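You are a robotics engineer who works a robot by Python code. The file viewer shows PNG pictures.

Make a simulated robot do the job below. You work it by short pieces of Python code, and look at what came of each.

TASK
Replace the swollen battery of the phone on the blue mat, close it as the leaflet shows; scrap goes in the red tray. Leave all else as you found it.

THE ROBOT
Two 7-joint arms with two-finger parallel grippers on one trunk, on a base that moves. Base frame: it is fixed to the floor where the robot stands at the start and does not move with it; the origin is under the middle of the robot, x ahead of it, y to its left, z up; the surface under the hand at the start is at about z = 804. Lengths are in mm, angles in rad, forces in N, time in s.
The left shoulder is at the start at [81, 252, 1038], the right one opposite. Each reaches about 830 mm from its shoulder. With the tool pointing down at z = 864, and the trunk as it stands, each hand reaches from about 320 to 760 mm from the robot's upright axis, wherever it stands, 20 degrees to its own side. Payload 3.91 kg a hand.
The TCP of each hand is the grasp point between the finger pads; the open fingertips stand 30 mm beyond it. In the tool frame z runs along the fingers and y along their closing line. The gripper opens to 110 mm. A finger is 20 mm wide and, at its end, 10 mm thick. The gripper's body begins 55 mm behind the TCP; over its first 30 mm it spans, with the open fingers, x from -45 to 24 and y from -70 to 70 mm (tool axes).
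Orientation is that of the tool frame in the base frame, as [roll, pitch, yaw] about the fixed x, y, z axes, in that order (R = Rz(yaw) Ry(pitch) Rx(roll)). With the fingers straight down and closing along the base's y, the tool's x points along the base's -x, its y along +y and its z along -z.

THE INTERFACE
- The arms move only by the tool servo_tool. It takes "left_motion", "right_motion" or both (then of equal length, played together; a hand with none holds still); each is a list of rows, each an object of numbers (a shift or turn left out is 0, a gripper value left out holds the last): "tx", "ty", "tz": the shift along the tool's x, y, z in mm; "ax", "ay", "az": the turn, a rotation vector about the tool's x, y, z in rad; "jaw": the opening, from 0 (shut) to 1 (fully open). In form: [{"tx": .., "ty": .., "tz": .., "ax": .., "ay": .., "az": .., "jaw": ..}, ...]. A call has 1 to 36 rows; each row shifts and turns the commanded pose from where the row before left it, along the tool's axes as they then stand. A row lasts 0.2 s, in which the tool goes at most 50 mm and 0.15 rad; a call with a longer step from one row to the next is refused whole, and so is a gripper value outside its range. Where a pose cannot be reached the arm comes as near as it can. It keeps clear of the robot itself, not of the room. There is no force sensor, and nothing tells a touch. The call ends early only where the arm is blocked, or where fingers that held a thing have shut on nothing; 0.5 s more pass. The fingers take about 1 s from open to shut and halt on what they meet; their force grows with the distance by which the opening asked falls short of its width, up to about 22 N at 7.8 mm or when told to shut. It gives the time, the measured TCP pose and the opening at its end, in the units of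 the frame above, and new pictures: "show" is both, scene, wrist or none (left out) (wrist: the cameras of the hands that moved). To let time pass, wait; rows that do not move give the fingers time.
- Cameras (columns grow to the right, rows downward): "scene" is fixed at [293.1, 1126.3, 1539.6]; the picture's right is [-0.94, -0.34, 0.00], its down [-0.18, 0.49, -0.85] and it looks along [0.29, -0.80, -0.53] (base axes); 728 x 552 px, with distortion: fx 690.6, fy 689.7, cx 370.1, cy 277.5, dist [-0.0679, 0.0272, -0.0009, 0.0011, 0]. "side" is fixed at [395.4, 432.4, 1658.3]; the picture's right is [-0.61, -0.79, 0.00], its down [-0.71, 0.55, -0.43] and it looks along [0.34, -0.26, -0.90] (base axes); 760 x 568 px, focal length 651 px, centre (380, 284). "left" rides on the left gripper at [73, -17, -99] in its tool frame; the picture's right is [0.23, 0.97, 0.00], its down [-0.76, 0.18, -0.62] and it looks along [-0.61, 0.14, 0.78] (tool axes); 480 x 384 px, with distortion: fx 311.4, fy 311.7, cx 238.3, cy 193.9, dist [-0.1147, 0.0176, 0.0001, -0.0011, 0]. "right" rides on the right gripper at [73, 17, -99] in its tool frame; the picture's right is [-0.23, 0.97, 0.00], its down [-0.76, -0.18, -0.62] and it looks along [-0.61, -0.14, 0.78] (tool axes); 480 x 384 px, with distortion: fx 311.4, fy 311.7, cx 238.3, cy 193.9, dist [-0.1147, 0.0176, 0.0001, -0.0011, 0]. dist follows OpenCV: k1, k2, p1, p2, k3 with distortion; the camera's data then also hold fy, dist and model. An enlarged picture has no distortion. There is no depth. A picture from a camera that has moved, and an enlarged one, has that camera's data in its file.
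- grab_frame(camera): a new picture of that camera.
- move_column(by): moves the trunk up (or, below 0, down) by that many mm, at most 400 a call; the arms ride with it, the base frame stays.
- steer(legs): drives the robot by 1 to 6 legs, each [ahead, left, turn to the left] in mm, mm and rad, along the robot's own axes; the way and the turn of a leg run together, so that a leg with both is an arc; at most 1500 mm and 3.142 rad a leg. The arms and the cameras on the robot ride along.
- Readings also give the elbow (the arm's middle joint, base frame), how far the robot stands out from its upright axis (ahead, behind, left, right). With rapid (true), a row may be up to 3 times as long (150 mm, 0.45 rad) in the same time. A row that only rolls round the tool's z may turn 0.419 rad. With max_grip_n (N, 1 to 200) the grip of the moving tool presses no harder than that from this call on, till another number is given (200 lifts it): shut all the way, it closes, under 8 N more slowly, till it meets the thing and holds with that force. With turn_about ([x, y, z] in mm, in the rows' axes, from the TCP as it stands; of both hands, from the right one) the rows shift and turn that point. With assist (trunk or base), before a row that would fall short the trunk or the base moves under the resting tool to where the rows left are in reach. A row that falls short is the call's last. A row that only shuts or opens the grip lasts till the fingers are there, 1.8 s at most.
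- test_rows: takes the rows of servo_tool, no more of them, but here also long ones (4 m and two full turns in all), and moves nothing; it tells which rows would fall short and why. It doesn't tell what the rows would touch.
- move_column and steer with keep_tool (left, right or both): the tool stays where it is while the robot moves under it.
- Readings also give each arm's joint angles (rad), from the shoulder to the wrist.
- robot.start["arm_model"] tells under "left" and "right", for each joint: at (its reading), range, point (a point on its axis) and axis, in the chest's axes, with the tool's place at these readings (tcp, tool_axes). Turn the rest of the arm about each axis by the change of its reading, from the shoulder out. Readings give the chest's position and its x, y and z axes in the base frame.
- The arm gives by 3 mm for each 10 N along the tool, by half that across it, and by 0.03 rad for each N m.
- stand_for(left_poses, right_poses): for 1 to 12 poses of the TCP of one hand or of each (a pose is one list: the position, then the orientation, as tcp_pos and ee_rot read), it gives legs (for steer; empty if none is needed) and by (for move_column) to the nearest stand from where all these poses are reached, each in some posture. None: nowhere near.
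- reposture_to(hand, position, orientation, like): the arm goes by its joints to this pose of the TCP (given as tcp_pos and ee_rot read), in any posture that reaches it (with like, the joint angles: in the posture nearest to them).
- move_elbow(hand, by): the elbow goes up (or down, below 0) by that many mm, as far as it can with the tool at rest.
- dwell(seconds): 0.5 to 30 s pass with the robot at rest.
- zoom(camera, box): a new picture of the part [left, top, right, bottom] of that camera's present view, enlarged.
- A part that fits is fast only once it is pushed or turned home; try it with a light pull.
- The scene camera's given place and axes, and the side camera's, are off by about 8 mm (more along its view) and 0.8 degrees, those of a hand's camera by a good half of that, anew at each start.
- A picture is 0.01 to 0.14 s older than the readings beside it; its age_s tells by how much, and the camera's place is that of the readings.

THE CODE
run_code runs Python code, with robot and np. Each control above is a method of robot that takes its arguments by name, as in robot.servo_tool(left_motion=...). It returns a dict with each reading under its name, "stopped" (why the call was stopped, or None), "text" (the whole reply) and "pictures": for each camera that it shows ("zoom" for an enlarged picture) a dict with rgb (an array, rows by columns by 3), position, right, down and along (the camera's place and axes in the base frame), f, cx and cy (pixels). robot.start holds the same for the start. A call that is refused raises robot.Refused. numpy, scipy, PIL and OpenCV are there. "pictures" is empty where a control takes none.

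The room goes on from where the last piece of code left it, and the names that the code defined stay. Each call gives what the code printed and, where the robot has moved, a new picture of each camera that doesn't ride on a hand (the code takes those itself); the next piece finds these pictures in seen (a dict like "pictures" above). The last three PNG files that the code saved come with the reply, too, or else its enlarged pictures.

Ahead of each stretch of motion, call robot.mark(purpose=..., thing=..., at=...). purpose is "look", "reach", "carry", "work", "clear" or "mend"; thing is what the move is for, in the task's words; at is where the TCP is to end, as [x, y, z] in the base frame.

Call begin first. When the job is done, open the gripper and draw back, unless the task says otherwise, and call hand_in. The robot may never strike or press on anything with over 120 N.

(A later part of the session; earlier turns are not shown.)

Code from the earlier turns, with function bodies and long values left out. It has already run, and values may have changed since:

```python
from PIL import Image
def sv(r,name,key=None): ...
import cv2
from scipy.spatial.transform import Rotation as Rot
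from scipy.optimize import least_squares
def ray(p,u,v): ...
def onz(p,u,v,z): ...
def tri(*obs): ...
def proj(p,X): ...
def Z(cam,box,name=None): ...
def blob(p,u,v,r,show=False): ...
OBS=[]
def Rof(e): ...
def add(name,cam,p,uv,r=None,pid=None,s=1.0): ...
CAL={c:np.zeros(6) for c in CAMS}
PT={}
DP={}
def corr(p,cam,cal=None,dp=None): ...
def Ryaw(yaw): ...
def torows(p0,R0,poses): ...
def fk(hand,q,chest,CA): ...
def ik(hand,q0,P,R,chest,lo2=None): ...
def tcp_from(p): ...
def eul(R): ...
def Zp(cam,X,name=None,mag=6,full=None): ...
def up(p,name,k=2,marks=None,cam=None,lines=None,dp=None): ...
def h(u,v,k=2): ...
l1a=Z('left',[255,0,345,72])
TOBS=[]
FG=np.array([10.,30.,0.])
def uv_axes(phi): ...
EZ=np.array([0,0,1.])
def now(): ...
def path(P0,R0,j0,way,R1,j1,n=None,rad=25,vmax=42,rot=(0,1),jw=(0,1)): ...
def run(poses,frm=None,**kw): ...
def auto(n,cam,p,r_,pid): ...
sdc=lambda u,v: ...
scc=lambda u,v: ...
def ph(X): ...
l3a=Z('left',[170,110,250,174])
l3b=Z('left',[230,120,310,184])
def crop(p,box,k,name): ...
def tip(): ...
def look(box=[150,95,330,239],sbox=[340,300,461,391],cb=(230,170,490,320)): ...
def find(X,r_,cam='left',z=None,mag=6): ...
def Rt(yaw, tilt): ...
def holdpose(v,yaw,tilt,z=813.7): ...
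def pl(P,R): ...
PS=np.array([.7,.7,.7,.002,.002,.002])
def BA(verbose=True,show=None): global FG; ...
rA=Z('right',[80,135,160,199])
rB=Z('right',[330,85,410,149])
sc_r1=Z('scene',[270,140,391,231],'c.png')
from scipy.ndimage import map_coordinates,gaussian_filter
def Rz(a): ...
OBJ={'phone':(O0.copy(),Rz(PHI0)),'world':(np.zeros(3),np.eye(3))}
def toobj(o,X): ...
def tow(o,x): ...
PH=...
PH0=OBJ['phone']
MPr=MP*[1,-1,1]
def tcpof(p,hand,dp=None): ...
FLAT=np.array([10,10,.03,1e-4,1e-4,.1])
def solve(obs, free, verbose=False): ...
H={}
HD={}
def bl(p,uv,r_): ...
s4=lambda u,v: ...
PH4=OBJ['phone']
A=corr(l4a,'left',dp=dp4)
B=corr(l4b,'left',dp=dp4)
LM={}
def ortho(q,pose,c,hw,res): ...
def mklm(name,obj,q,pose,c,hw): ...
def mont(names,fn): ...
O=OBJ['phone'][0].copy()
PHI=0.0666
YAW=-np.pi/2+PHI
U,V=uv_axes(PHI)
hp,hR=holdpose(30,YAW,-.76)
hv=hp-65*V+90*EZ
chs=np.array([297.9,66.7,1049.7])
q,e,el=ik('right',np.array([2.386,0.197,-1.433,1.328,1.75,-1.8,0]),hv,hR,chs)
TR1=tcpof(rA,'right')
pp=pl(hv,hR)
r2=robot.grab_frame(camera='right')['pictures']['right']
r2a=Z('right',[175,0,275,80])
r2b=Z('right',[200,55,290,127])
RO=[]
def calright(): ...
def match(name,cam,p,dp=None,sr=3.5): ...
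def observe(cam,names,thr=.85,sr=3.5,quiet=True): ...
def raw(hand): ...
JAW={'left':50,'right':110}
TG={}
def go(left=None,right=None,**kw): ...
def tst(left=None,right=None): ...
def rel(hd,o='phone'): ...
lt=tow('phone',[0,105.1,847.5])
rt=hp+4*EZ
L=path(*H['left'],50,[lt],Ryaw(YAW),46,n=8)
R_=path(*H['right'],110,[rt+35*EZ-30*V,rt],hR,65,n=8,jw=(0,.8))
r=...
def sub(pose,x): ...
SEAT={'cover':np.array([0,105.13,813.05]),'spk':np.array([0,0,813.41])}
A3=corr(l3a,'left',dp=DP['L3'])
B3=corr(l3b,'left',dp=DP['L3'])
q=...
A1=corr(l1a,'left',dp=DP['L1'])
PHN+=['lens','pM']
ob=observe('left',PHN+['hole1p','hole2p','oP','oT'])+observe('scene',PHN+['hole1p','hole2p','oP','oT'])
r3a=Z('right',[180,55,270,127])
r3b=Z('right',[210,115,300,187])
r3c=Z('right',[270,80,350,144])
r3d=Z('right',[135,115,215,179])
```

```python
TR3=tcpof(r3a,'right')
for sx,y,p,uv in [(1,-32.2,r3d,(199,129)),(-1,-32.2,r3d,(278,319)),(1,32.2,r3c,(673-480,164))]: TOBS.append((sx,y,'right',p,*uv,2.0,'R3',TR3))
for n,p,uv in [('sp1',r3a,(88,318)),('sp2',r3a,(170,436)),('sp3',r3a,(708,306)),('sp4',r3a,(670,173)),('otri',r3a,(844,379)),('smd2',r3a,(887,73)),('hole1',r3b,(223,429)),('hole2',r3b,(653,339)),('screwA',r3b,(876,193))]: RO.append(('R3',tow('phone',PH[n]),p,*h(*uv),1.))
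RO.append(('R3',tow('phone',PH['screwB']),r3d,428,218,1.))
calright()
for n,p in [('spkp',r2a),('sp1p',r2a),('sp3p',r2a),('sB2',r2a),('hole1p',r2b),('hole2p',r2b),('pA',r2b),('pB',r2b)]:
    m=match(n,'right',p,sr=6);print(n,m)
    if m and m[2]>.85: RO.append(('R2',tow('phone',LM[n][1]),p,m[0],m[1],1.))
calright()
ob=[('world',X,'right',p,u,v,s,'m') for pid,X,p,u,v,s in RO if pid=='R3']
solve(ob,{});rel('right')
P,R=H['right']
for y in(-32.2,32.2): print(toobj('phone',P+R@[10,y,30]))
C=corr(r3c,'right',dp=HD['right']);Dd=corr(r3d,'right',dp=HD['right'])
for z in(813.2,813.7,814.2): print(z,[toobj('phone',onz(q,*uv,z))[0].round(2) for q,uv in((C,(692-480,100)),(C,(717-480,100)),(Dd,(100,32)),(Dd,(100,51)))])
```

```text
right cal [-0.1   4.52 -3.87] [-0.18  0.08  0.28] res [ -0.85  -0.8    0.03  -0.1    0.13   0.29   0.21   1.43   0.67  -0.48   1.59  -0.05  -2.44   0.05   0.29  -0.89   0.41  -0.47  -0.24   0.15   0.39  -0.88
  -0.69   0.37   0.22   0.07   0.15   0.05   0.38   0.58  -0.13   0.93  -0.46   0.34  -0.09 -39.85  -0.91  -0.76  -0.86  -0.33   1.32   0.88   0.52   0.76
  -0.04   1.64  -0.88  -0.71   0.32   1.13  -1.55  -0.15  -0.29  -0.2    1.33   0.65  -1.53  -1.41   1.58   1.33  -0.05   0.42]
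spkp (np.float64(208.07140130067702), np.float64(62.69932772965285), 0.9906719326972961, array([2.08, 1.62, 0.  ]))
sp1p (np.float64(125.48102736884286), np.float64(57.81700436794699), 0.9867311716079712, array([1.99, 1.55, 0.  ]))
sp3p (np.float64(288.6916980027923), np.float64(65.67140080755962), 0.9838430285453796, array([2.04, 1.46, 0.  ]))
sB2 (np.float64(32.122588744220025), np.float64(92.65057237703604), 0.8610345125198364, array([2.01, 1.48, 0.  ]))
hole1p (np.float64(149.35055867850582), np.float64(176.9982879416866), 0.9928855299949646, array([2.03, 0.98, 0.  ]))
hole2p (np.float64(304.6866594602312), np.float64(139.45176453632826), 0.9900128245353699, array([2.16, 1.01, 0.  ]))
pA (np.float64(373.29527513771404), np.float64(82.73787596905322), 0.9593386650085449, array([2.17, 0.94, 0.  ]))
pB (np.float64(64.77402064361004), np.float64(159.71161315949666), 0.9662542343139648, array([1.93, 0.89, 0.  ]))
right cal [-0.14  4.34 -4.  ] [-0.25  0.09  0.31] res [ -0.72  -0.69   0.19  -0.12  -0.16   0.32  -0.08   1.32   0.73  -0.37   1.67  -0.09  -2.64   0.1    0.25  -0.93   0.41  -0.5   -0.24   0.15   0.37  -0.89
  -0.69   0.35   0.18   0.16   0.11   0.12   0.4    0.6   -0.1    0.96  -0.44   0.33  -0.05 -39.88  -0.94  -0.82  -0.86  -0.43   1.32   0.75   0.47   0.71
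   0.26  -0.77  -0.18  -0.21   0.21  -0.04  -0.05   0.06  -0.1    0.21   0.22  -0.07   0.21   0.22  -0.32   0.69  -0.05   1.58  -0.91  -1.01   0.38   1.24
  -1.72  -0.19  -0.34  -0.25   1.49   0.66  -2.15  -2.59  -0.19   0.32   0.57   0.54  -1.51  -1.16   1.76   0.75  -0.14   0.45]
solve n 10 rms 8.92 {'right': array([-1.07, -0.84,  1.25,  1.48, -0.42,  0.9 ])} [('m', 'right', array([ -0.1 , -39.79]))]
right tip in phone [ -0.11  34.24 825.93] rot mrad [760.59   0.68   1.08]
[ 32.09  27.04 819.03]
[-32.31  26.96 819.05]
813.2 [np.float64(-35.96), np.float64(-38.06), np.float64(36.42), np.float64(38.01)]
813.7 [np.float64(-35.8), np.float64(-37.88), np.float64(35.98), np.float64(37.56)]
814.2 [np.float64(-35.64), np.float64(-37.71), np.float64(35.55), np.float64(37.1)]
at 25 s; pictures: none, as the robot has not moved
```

```python
RO[:]=[o for o in RO if not(o[0]=='R3' and abs(o[3]-h(887,73)[0])<.1)];calright()
def shift(hd,d,n=3,R=None,j=None,first=None):
    P,R0=H[hd];way=[P+np.array(d,float)]
    if first is not None: way=[P+np.array(first,float)]+way
    return path(P,R0,JAW[hd],way,R0 if R is None else R,j,n=n,rad=2)
def tipto(hd,X,R,n=3,j=None):
    P,R0=H[hd];T=np.array(X)-R@[0,0,30]
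    return [(np.r_[P[:2]+(T[:2]-P[:2])*a,P[2]+(T[2]-P[2])*b],R,j) for a,b in {2:[(1,.5),(1,1)],3:[(.8,.3),(1,.75),(1,1)],4:[(.7,.2),(1,.55),(1,.85),(1,1)]}[n]]
YAW=-np.pi/2+.0666
robot.mark(purpose='work',thing='phone (hold it down by its rims)',at=[float(x) for x in hp])
r=go(tipto('left',tow('phone',[0,105.3,809.9]),Ryaw(YAW),4),shift('right',-10.4*EZ+2.5*V,5))
SEATED=['hole1p','hole2p']
def loc(hd,extra=[],ph=FLAT,scene=True):
    ob=observe(hd,PHN+SEATED+extra)+(observe('scene',PHN+SEATED+extra) if scene else [])
    solve(ob,{'phone':ph});print('phone',OBJ['phone'][0],Rot.from_matrix(OBJ['phone'][1]).as_rotvec()*1000);return rel(hd)
loc('left');up(Z('left',[140,90,340,250]),'a.png');up(Z('right',[130,60,370,252]),'b.png');Z('scene',[330,315,451,406],'c.png')
```

```text
right cal [-0.18  4.34 -3.99] [-0.25  0.1   0.33] res [-0.74 -0.59  0.19 -0.03 -0.16  0.21 -0.06  1.21  0.72 -0.32  1.68 -0.04 -2.63  0.02  0.24 -0.95  0.41 -0.5  -0.24  0.16  0.36 -0.91 -0.7   0.35 -0.18 -0.13
 -0.15 -0.06  0.56  0.02  0.04  0.21 -0.22 -0.2  -0.92 -0.64 -0.68 -0.52  1.57  0.47  0.33  1.04  0.27 -0.78 -0.16 -0.2   0.22 -0.06 -0.05  0.09 -0.1   0.23
  0.21 -0.09  0.19  0.19 -0.34  0.72 -0.07  1.58 -0.91 -1.    0.41  1.31 -1.74 -0.22 -0.36 -0.29  1.51  0.66 -2.13 -2.59 -0.19  0.32  0.52  0.5  -1.45 -0.88
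  1.66  0.75  0.22  0.4 ]
t 26.2 stopped None
left P [576.62 313.99 839.93] err [-2.2  -0.24  0.03] mrad [-3.97 -3.97  6.49] jaw 47.4 q [-0.08, 2.328, 0.487, 2.492, 1.696, -0.923, 2.964]
right P [585.06 225.93 841.86] err [0.29 0.74 4.59] mrad [9.15 9.09 0.46] jaw 64.1 q [1.81, 0.15, -1.45, 1.972, 1.18, -0.998, 0.145]
left pA:0.23 pA2:0.33 pA3:0.69 lens:0.62 pM:0.94 hole1p:1.00 hole2p:0.95
scene pB:0.23 pB2:0.28 pA3:0.43 sB:0.16 sB2:0.17 sA:0.17 lens:0.94 pM:0.90 hole1p:0.99 hole2p:0.99
solve n 7 rms 0.65 {'left': array([ 0.33, -0.05,  0.47,  0.03,  0.  , -0.6 ])} []
phone [585.93 209.19   0.  ] [-0.01 -0.01 67.52]
left tip in phone [ -1.72 105.   810.4 ] rot mrad [-4.19 -3.69  4.97]
at 26 s; pictures: scene, side, a.png, b.png, c.png
```

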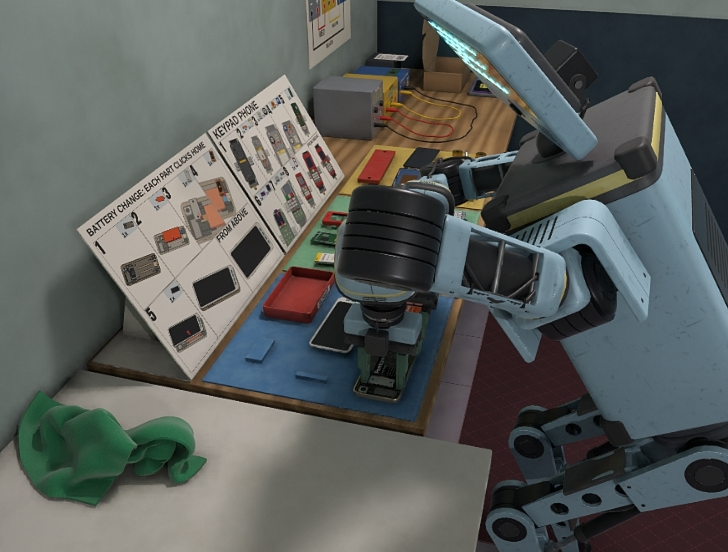

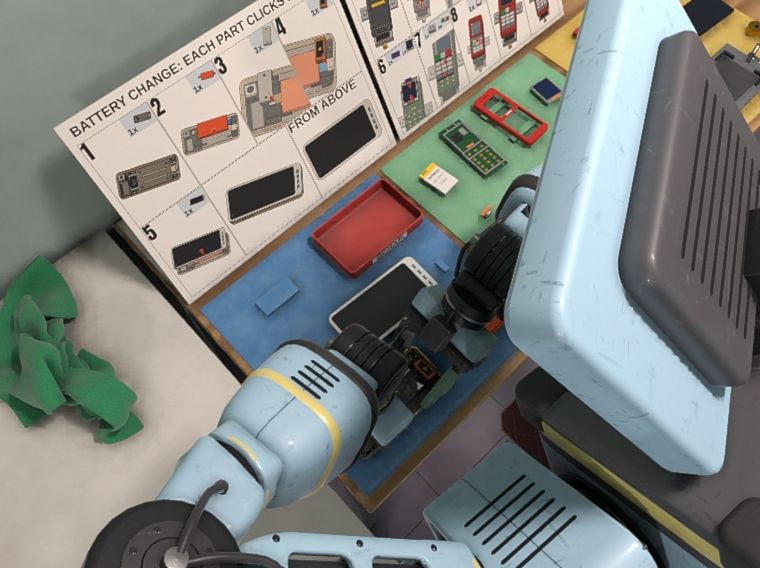

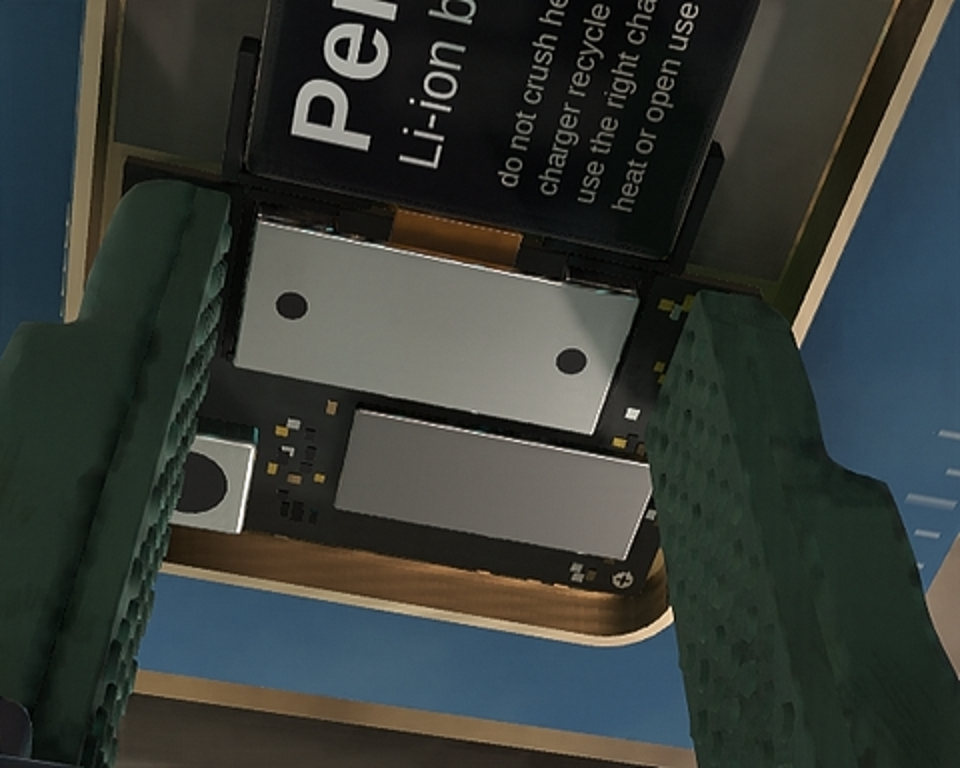

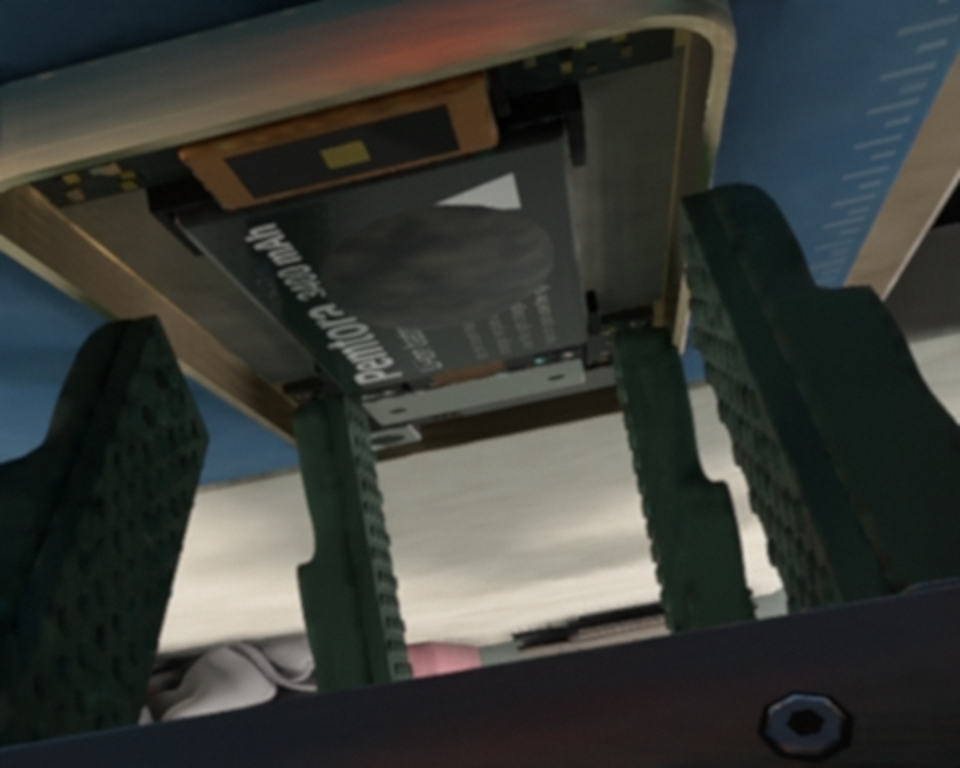

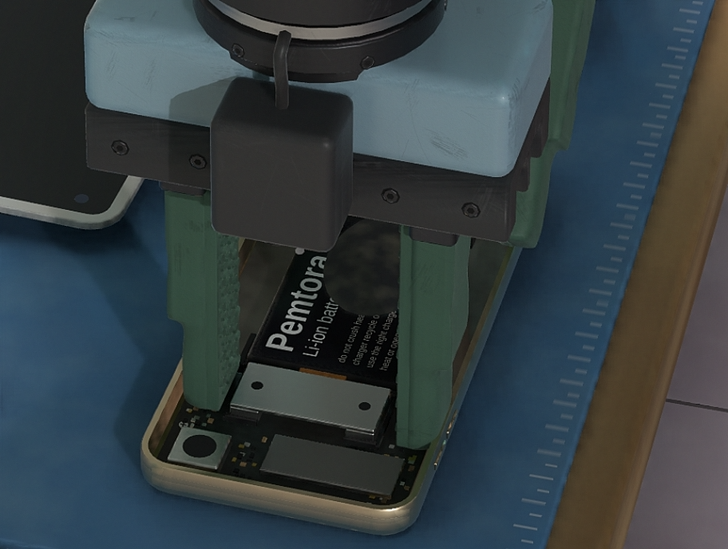

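```python
ps=tipto('left',tow('phone',[0,105.1,809.9]),Ryaw(YAW),2)
robot.mark(purpose='reach',thing='metal cover',at=[float(x) for x in ps[-1][0]])
r=go(ps+[(ps[-1][0],ps[-1][1],0)])
loc('left');up(Z('left',[140,90,340,250]),'a.png')
```

```text
t 27.8 stopped None
left P [578.55 313.99 840.32] err [-0.28 -0.06  0.42] mrad [ 0.43 -0.63 -5.46] jaw 39.2 q [-0.082, 2.335, 0.49, 2.484, 1.707, -0.927, 2.944]
left pA:0.32 pB:0.45 pA2:0.40 pA3:0.24 lens:0.44 pM:0.93 hole1p:0.99 hole2p:0.82
scene pA:0.39 pB:0.13 pA2:0.56 pB2:0.18 pA3:0.43 sB:0.14 lens:0.95 pM:0.84 hole1p:0.98 hole2p:0.96
solve n 5 rms 0.19 {'left': array([ 0.55,  0.04,  0.11,  0.22, -0.51, -0.28])} []
phone [585.83 209.17   0.  ] [-0.01 -0.01 62.97]
left tip in phone [ -0.01 105.12 810.43] rot mrad [ 0.58 -1.17 -2.11]
at 28 s; pictures: scene, side, a.png
```

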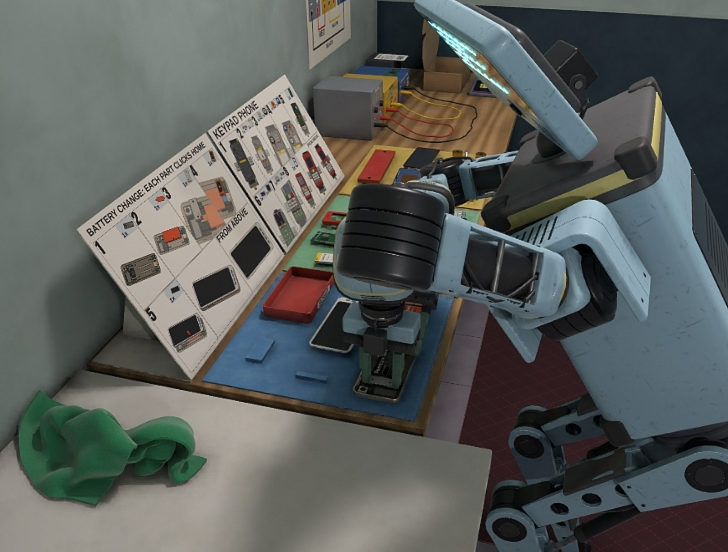

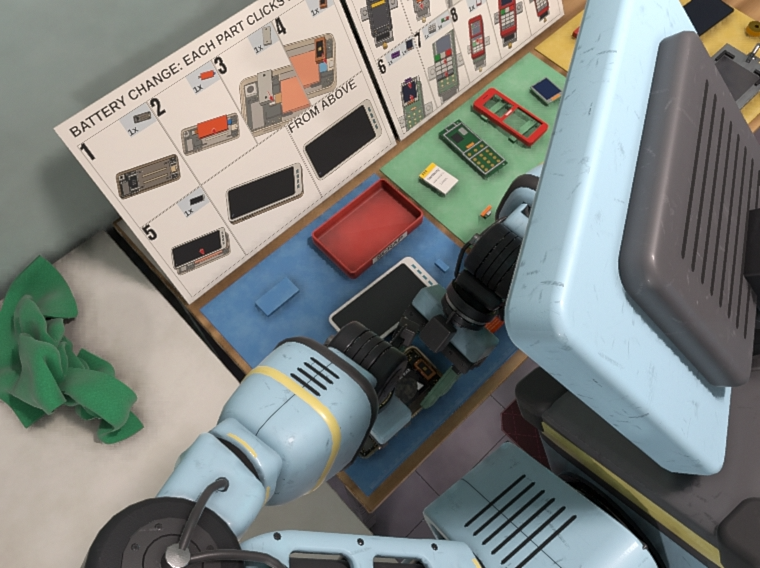

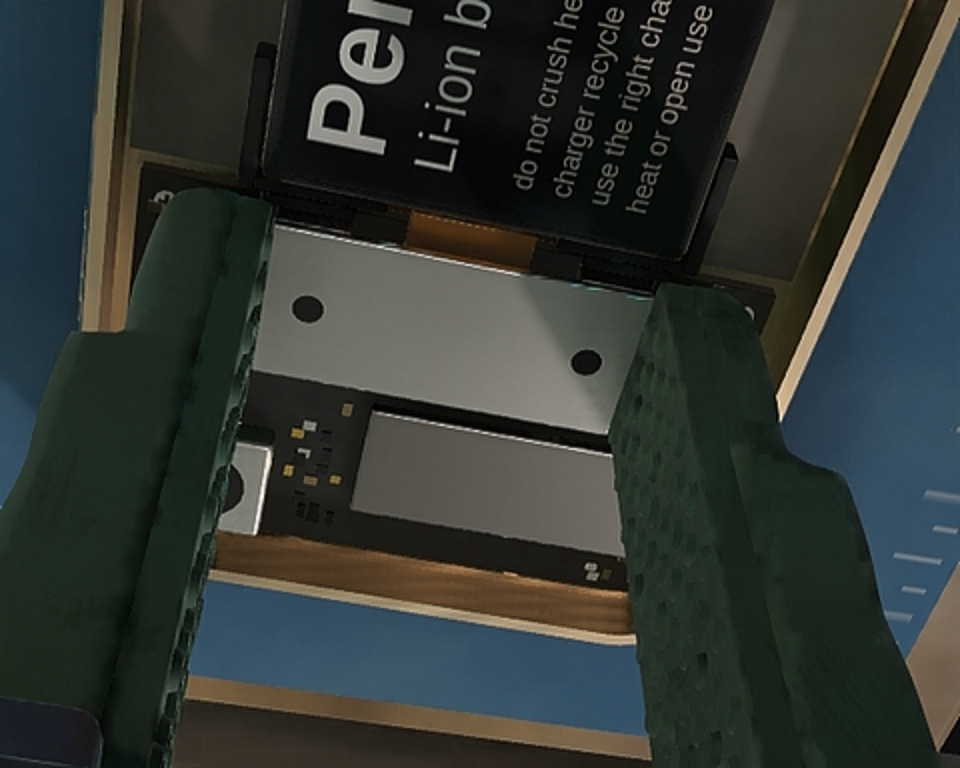

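```python
OBJ['cover']=sub(OBJ['phone'],SEAT['cover'])
def inhand(hd,o): P,R=H[hd];return (R.T@(OBJ[o][0]-P),R.T@OBJ[o][1])
GC=inhand('left','cover');print(GC[0])
ps=shift('left',8*EZ,5)
robot.mark(purpose='work',thing='metal cover',at=[float(x) for x in ps[-1][0]])
r=go(ps)
up(Z('left',[140,90,340,250]),'a.png');up(Z('right',[190,90,310,186]),'b.png');Z('scene',[330,315,451,406],'c.png')
```

```text
[-0.01 -0.01 27.38]
t 29.0 stopped None
left P [579.57 314.29 847.53] err [ 0.39  0.23 -0.9 ] mrad [2.09 2.51 1.44] jaw 39.2 q [-0.063, 2.332, 0.499, 2.482, 1.738, -0.942, 2.929]
at 29 s; pictures: scene, side, a.png, b.png, c.png
```

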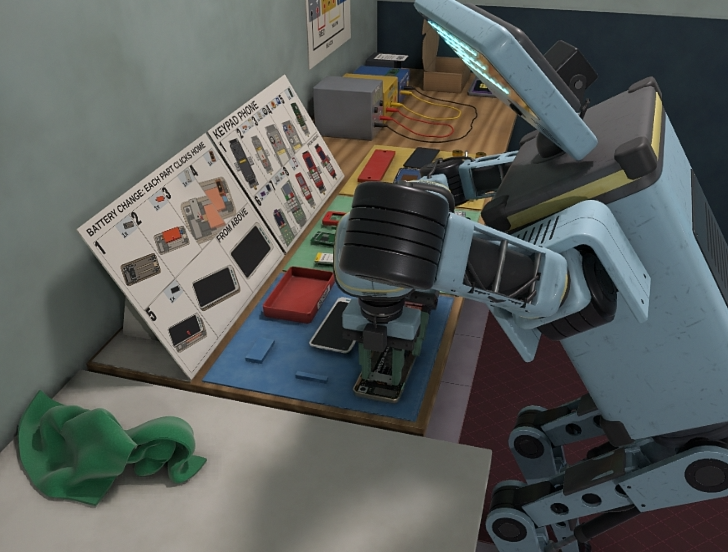

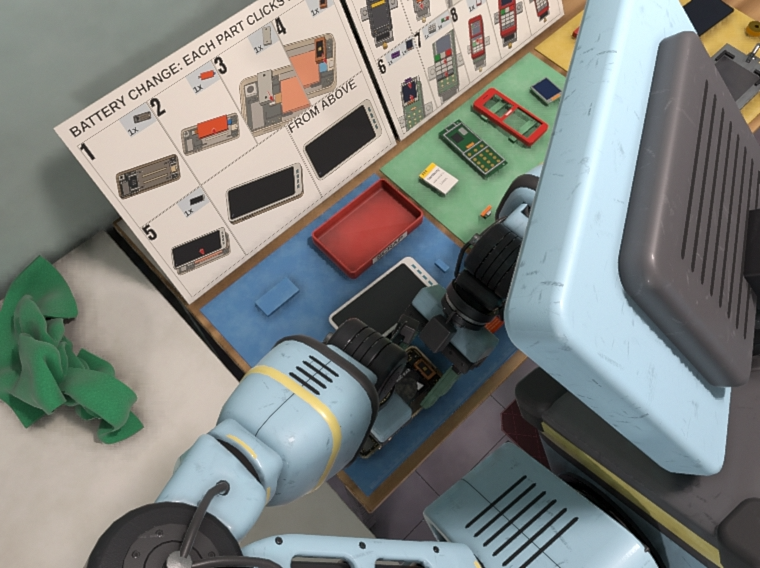

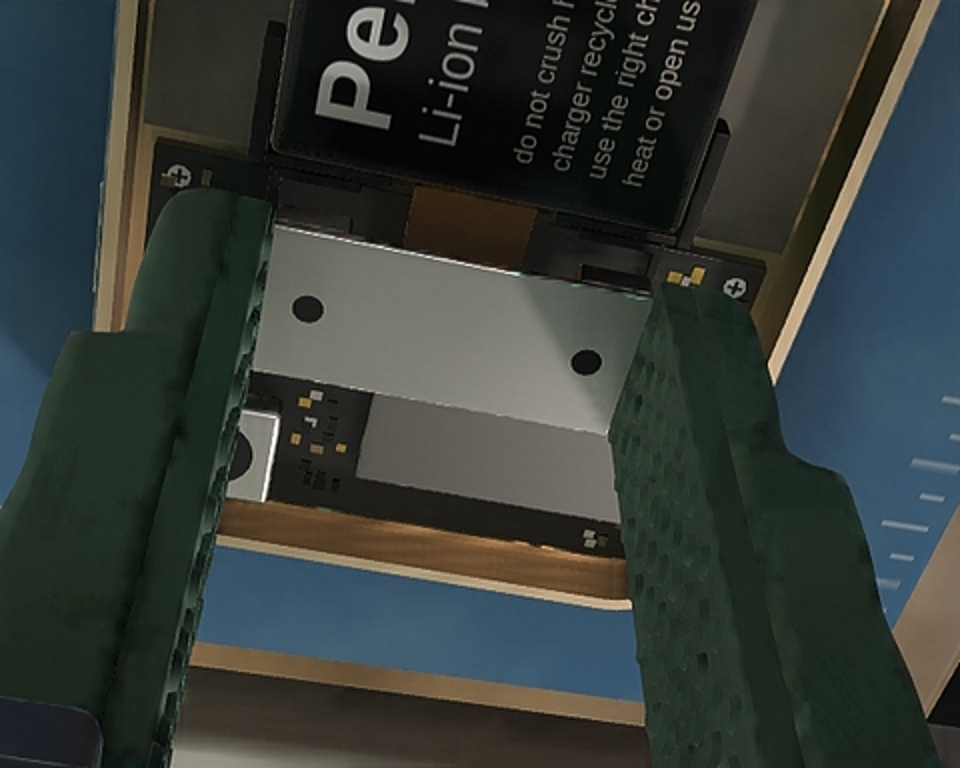

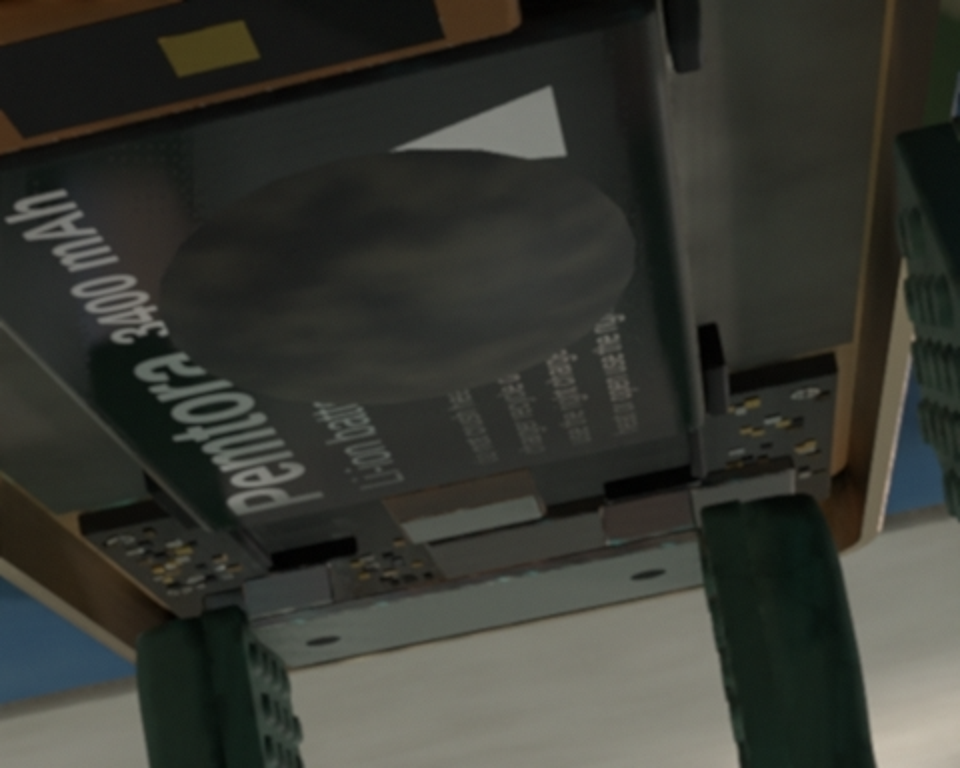

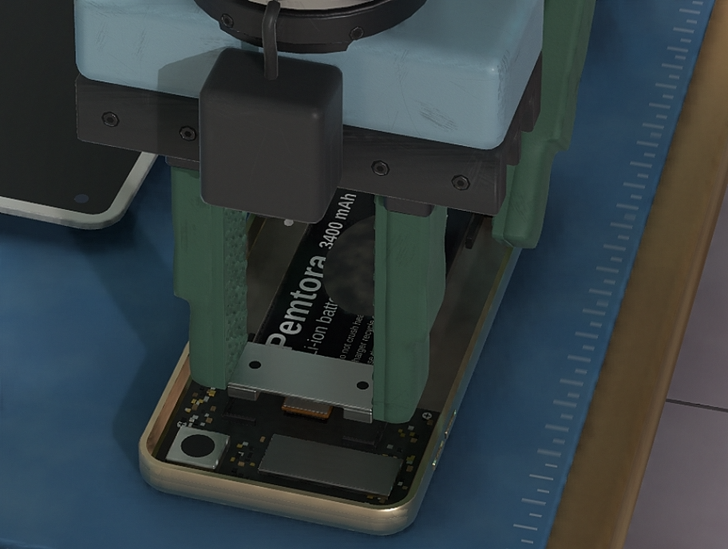

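```python
SEATED=[]
cr=np.mean([PT['c%d'%i] for i in(1,2,3,4)],0);Rc=Ryaw(-np.pi/2+.094)
tg=np.r_[cr[:2],847.5];P0,R0=H['left']
ps=path(P0,R0,0,[P0+16*EZ+6*V,tg+18*EZ,tg],Rc,None,n=8,rad=18)
if tst(ps):
    robot.mark(purpose='carry',thing='metal cover',at=[float(tg[0]),float(tg[1]),844.3])
    r=go(ps)
def carried(hd,o,G): P,R=H[hd];OBJ[o]=(P+R@G[0],R@G[1])
HELD=np.array([3,3,3,.004,.004,.01])
carried('left','cover',GC)
solve(observe('left',['hole1','hole2'],thr=.8)+observe('scene',['hole1','hole2'],thr=.8),{'cover':HELD});print(OBJ['cover'][0]-cr,inhand('left','cover')[0])
up(Z('left',[140,90,340,250]),'a.png');Zp('scene',cr,'b.png')
```

```text
8 every row is in reach
t 31.1 stopped None
left P [691.39 343.37 847.92] err [1.21 2.93 0.42] mrad [-2.61  0.08 -0.91] jaw 39.2 q [-0.197, 2.37, 0.545, 2.077, 1.909, -0.984, 2.592]
left hole1:0.99 hole2:0.83
scene hole1:0.98 hole2:0.73
solve n 3 rms 0.11 {'left': array([-1.37, -0.6 , -0.  , -0.61,  1.24,  0.73])} []
[-0.42  2.46  8.17] [-0.29  0.02 27.84]
at 31 s; pictures: scene, side, a.png, b.png
```

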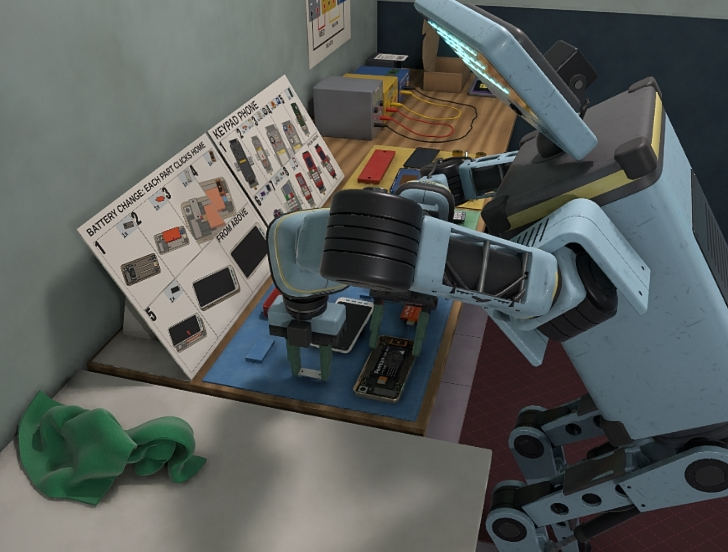

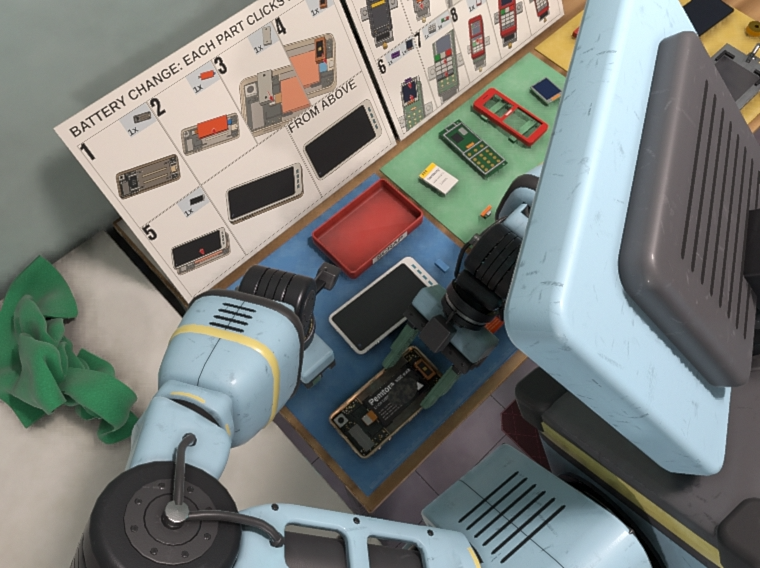

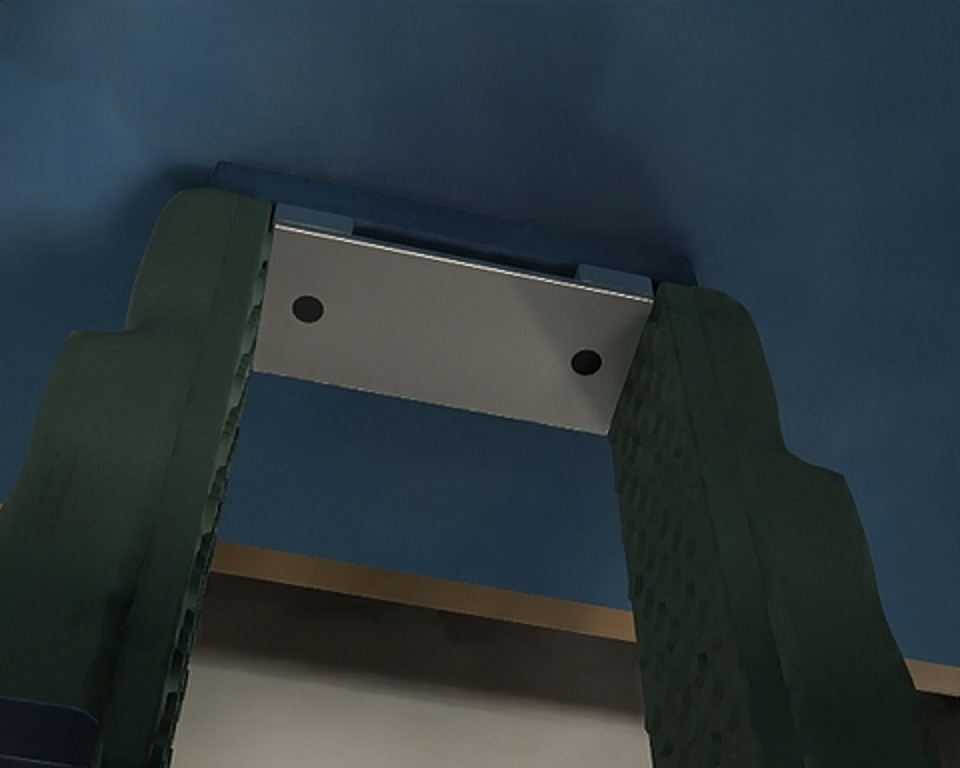

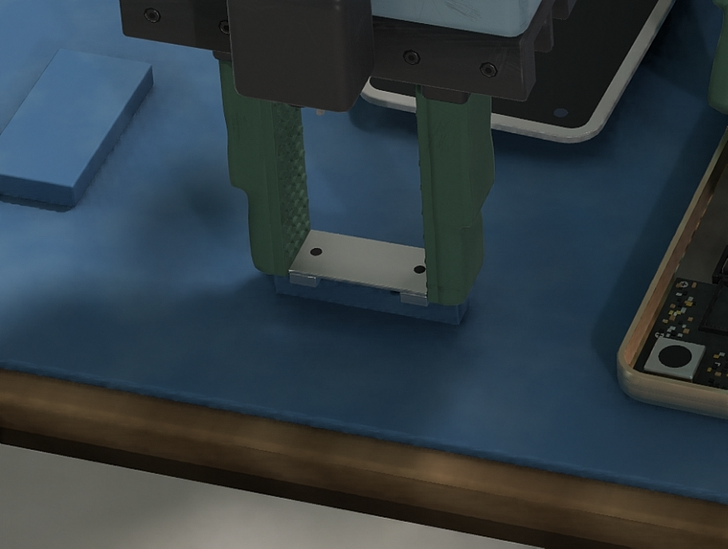

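```python
p=Z('left',[140,90,340,250]);q=corr(p,'left',dp=HD['left']);CRP=(np.r_[cr[:2],0],Rz(.094))
print([toobj(CRP,onz(q,*h(*uv),804)) for uv in((218,162),(693,258))])
for dz in(4,4.5,5,5.5): print(dz,toobj('cover',onz(q,*h(340,217),OBJ['cover'][0][2]-dz)))
ps=shift('left',[.3,-2.2,-3.6],3,first=[.3,-2.2,-1.5])
r=go(ps+[(ps[-1][0],ps[-1][1],47)])
OBJ['cover']=(cr+5*EZ,Rz(.094))
solve(observe('left',['hole1','hole2'],thr=.8)+observe('scene',['hole1','hole2'],thr=.8),{'cover':HELD});print(OBJ['cover'][0]-cr,inhand('left','cover')[0])
up(Z('left',[140,90,340,250]),'a.png');Zp('scene',cr,'b.png')
```

```text
[array([ 26.82,  -3.57, 804.  ]), array([-27.04,  -3.77, 804.  ])]
4 [13.27 -8.9  -4.01]
4.5 [13.26 -8.63 -4.51]
5 [13.25 -8.36 -5.01]
5.5 [13.24 -8.09 -5.51]
t 32.2 stopped None
left P [691.3  339.15 844.26] err [ 1.15 -1.34 -0.04] mrad [ 0.36 -2.93 -1.35] jaw 47.0 q [-0.208, 2.384, 0.546, 2.079, 1.904, -0.974, 2.606]
left hole1:1.00 hole2:0.94
scene hole1:0.99 hole2:0.98
solve n 4 rms 0.12 {'left': array([-1.11, -0.62,  0.13, -0.55,  1.21,  0.53])} []
[-0.29 -0.95  5.58] [-1.12  0.05 26.91]
at 32 s; pictures: scene, side, a.png, b.png
```

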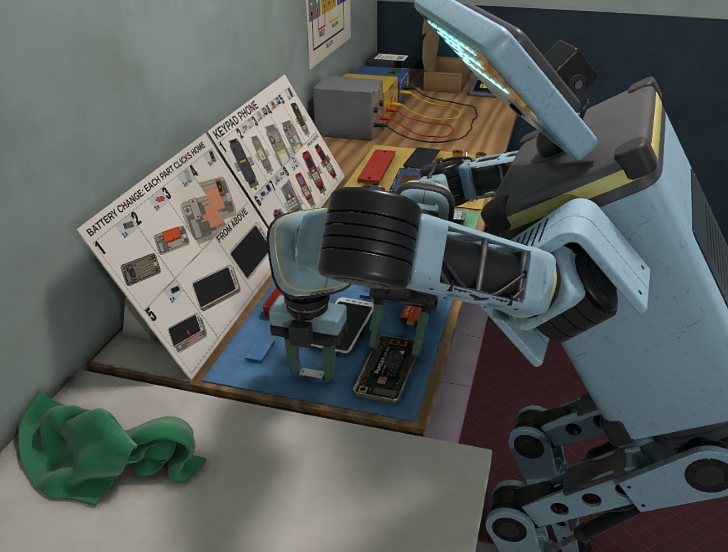

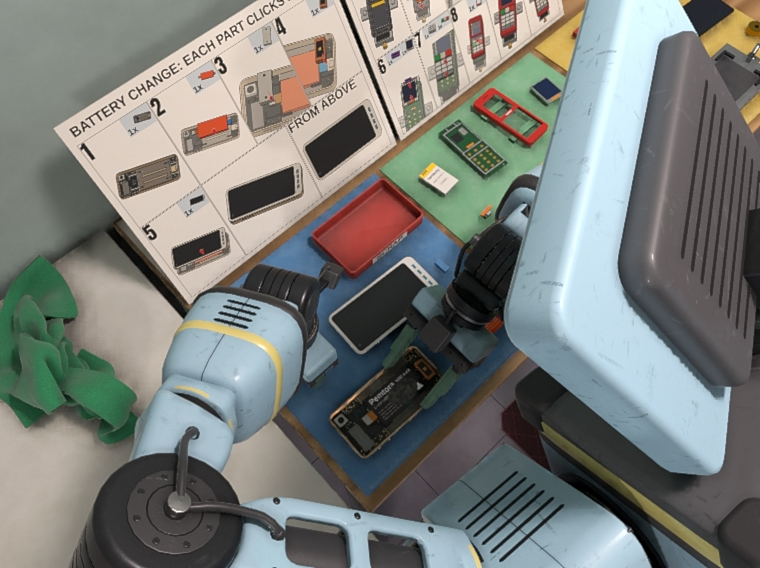

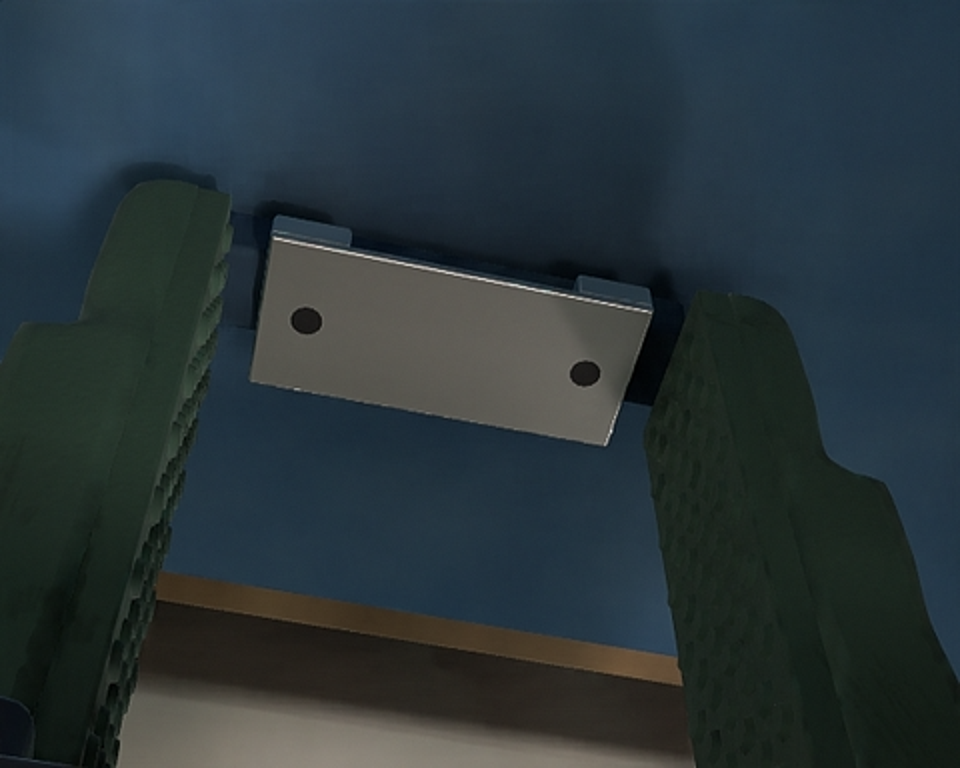

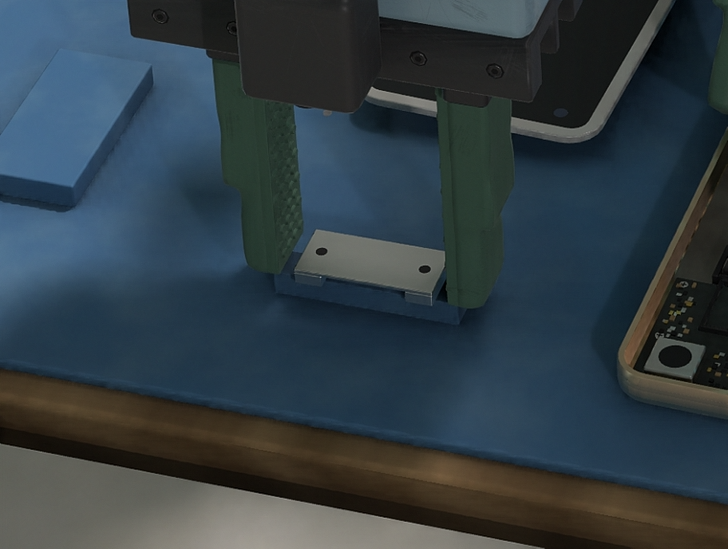

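```python
from scipy.spatial import cKDTree
def cloud(hd,j=66):
    g=lambda a,b,s=7:np.linspace(a,b,int(abs(b-a)/s)+2)
    box=lambda x,y,z:np.array(np.meshgrid(g(*x),g(*y),g(*z))).reshape(3,-1).T
    def sph(c,r_):
        d=np.random.RandomState(0).randn(600,3);return np.array(c)+r_*d/np.linalg.norm(d,axis=1)[:,None]
    return np.vstack([box((-10,10),(j/2,j/2+15),(-55,30)),box((-10,10),(-j/2-15,-j/2),(-55,30)),box((-45,24),(-70,70),(-95,-55)),sph([0,0,-125],48),sph([0,0,-190],62),sph([82,-19 if hd=='left' else 19,-111],25)])
def clear(L,R_):
    n=max(len(L),len(R_));L=L+[L[-1]]*(n-len(L));R_=R_+[R_[-1]]*(n-len(R_));a=cloud('left');b=cloud('right')
    print('clearance',[int(cKDTree(a@l[1].T+l[0]).query(b@r_[1].T+r_[0])[0].min()) for l,r_ in zip(L,R_)])
    print('low L',[int((a@l[1].T+l[0])[:,2].min()) for l in L],'low R',[int((b@l[1].T+l[0])[:,2].min()) for l in R_])
SEATED=['spkp','sp1p','sp2p','sp3p','sp4p']
ob=observe('right',PHN+SEATED)+observe('scene',PHN+SEATED)+observe('side',PHN+SEATED);solve(ob,{'phone':FLAT});rel('right')
def phone():
    global O,PHI,YAW,U,V
    O=OBJ['phone'][0]*[1,1,0];PHI=Rot.from_matrix(OBJ['phone'][1]).as_rotvec()[2];YAW=-np.pi/2+PHI;U,V=uv_axes(PHI);print('phone',O,PHI)
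phone()
hp,hR=holdpose(108,YAW,.78,813.4)
P0,R0=H['left'];L=path(P0,R0,47,[P0+28*EZ,hp+30*EZ+8*V,hp+6*EZ],hR,65,n=11,rot=(.08,.95),jw=(.15,.8))
P0,R0=H['right'];rt=tow('phone',[0,0,853]);R_=path(P0,R0,64,[P0+22*EZ-3*V,rt+10*EZ,rt],Ryaw(YAW),38,n=11,rot=(.12,1),jw=(.4,.9))
clear(L,R_);clear(L[-1:],[(tow('phone',[0,50,838]),Ryaw(YAW))])
if tst(L,R_):
    robot.mark(purpose='reach',thing='phone and its orange part',at=[float(x) for x in tow('phone',[0,0,840.3])])
    r=go(L,R_)
    ob=observe('right',PHN+SEATED)+observe('left',PHN+SEATED)+observe('scene',PHN+SEATED)+observe('side',PHN+SEATED);solve(ob,{'phone':FLAT*[.05,.05,1,1,1,.05]});rel('right');rel('left');phone()
    up(Z('left',[100,0,400,240]),'a.png');up(Z('right',[140,70,340,230]),'b.png')
```

```text
right pA:0.89 pB:0.81 pA2:0.88 pB2:0.85 pA3:0.76 sB:0.17 sB2:0.68 sA:0.17 sA2:0.42 lens:0.98 pM:0.59 spkp:0.98 sp1p:0.97 sp2p:0.96 sp3p:0.93 sp4p:0.94
scene pA:0.89 pB:0.92 pA2:0.89 pB2:0.93 pA3:0.64 sB:0.89 sB2:0.80 sA:0.31 sA2:0.39 lens:1.00 pM:0.90 spkp:0.96 sp1p:0.90 sp2p:0.96 sp3p:0.95 sp4p:0.89
side pA:0.92 pB:0.94 pA2:0.93 pB2:0.92 pA3:0.83 sB:0.92 sB2:0.90 sA:0.24 sA2:0.33 lens:0.99 pM:0.95 spkp:0.98 sp1p:0.97 sp2p:0.85 sp3p:0.98 sp4p:0.97
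solve n 33 rms 0.57 {'right': array([-1.37, -1.55,  0.57, -1.42, -0.41, -1.42])} []
right tip in phone [ -1.25  36.18 820.69] rot mrad [770.21  10.12   1.68]
phone [585.6  209.34  -0.  ] 0.0616993303509392
clearance [59, 62, 68, 64, 62, 67, 78, 82, 77, 71, 68]
low L [817, 826, 838, 840, 840, 840, 841, 839, 830, 822, 819] low R [814, 816, 819, 823, 827, 831, 831, 828, 825, 823, 822]
clearance [17]
low L [819] low R [807]
11 every row is in reach
t 34.7 stopped None
left P [579.87 331.98 846.78] err [ 1.79  0.88 -0.98] mrad [-2.33  4.88  6.58] jaw 65.2 q [0.019, 1.438, 0.419, 2.356, 1.998, -1.019, 2.19]
right P [587.08 212.71 846.41] err [ 1.49  3.35 -6.59] mrad [-11.85  -6.04   3.73] jaw 37.5 q [2.119, -0.208, -1.543, 1.621, 1.529, -1.621, 0.182]
right pA:0.32 pB:0.13 pA2:0.20 pB2:-0.12 pA3:0.30 sB:0.62 sA:0.65 spkp:0.99 sp1p:0.97 sp2p:0.98 sp3p:0.99 sp4p:0.96
left pA:0.93 pB:0.95 pA2:0.89 pB2:0.95 pA3:0.80 sA:0.33 sA2:0.35 lens:0.99 pM:0.93 sp3p:0.98
scene pB:0.22 pA3:0.02 sB:0.23 sB2:0.27 sA:0.36 sA2:0.71 pM:0.25 spkp:0.95 sp1p:0.86 sp2p:0.71 sp3p:0.95 sp4p:0.88
side pA:0.44 pB:0.93 pA2:0.56 pB2:0.94 lens:0.83 pM:0.90 spkp:0.58 sp3p:0.97
solve n 20 rms 0.47 {'left': array([-0.18, -0.01,  1.53, -1.49,  0.53, -2.46]), 'right': array([-1.82, -0.88,  1.45,  0.1 ,  1.13,  0.55])} []
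right tip in phone [ -0.19   2.18 817.86] rot mrad [-12.    -4.17   4.11]
left tip in phone [  1.56 101.46 827.11] rot mrad [-783.44    3.83    5.95]
phone [585.58 209.31  -0.  ] 0.06187149745720349
at 35 s; pictures: scene, side, a.png, b.png
```

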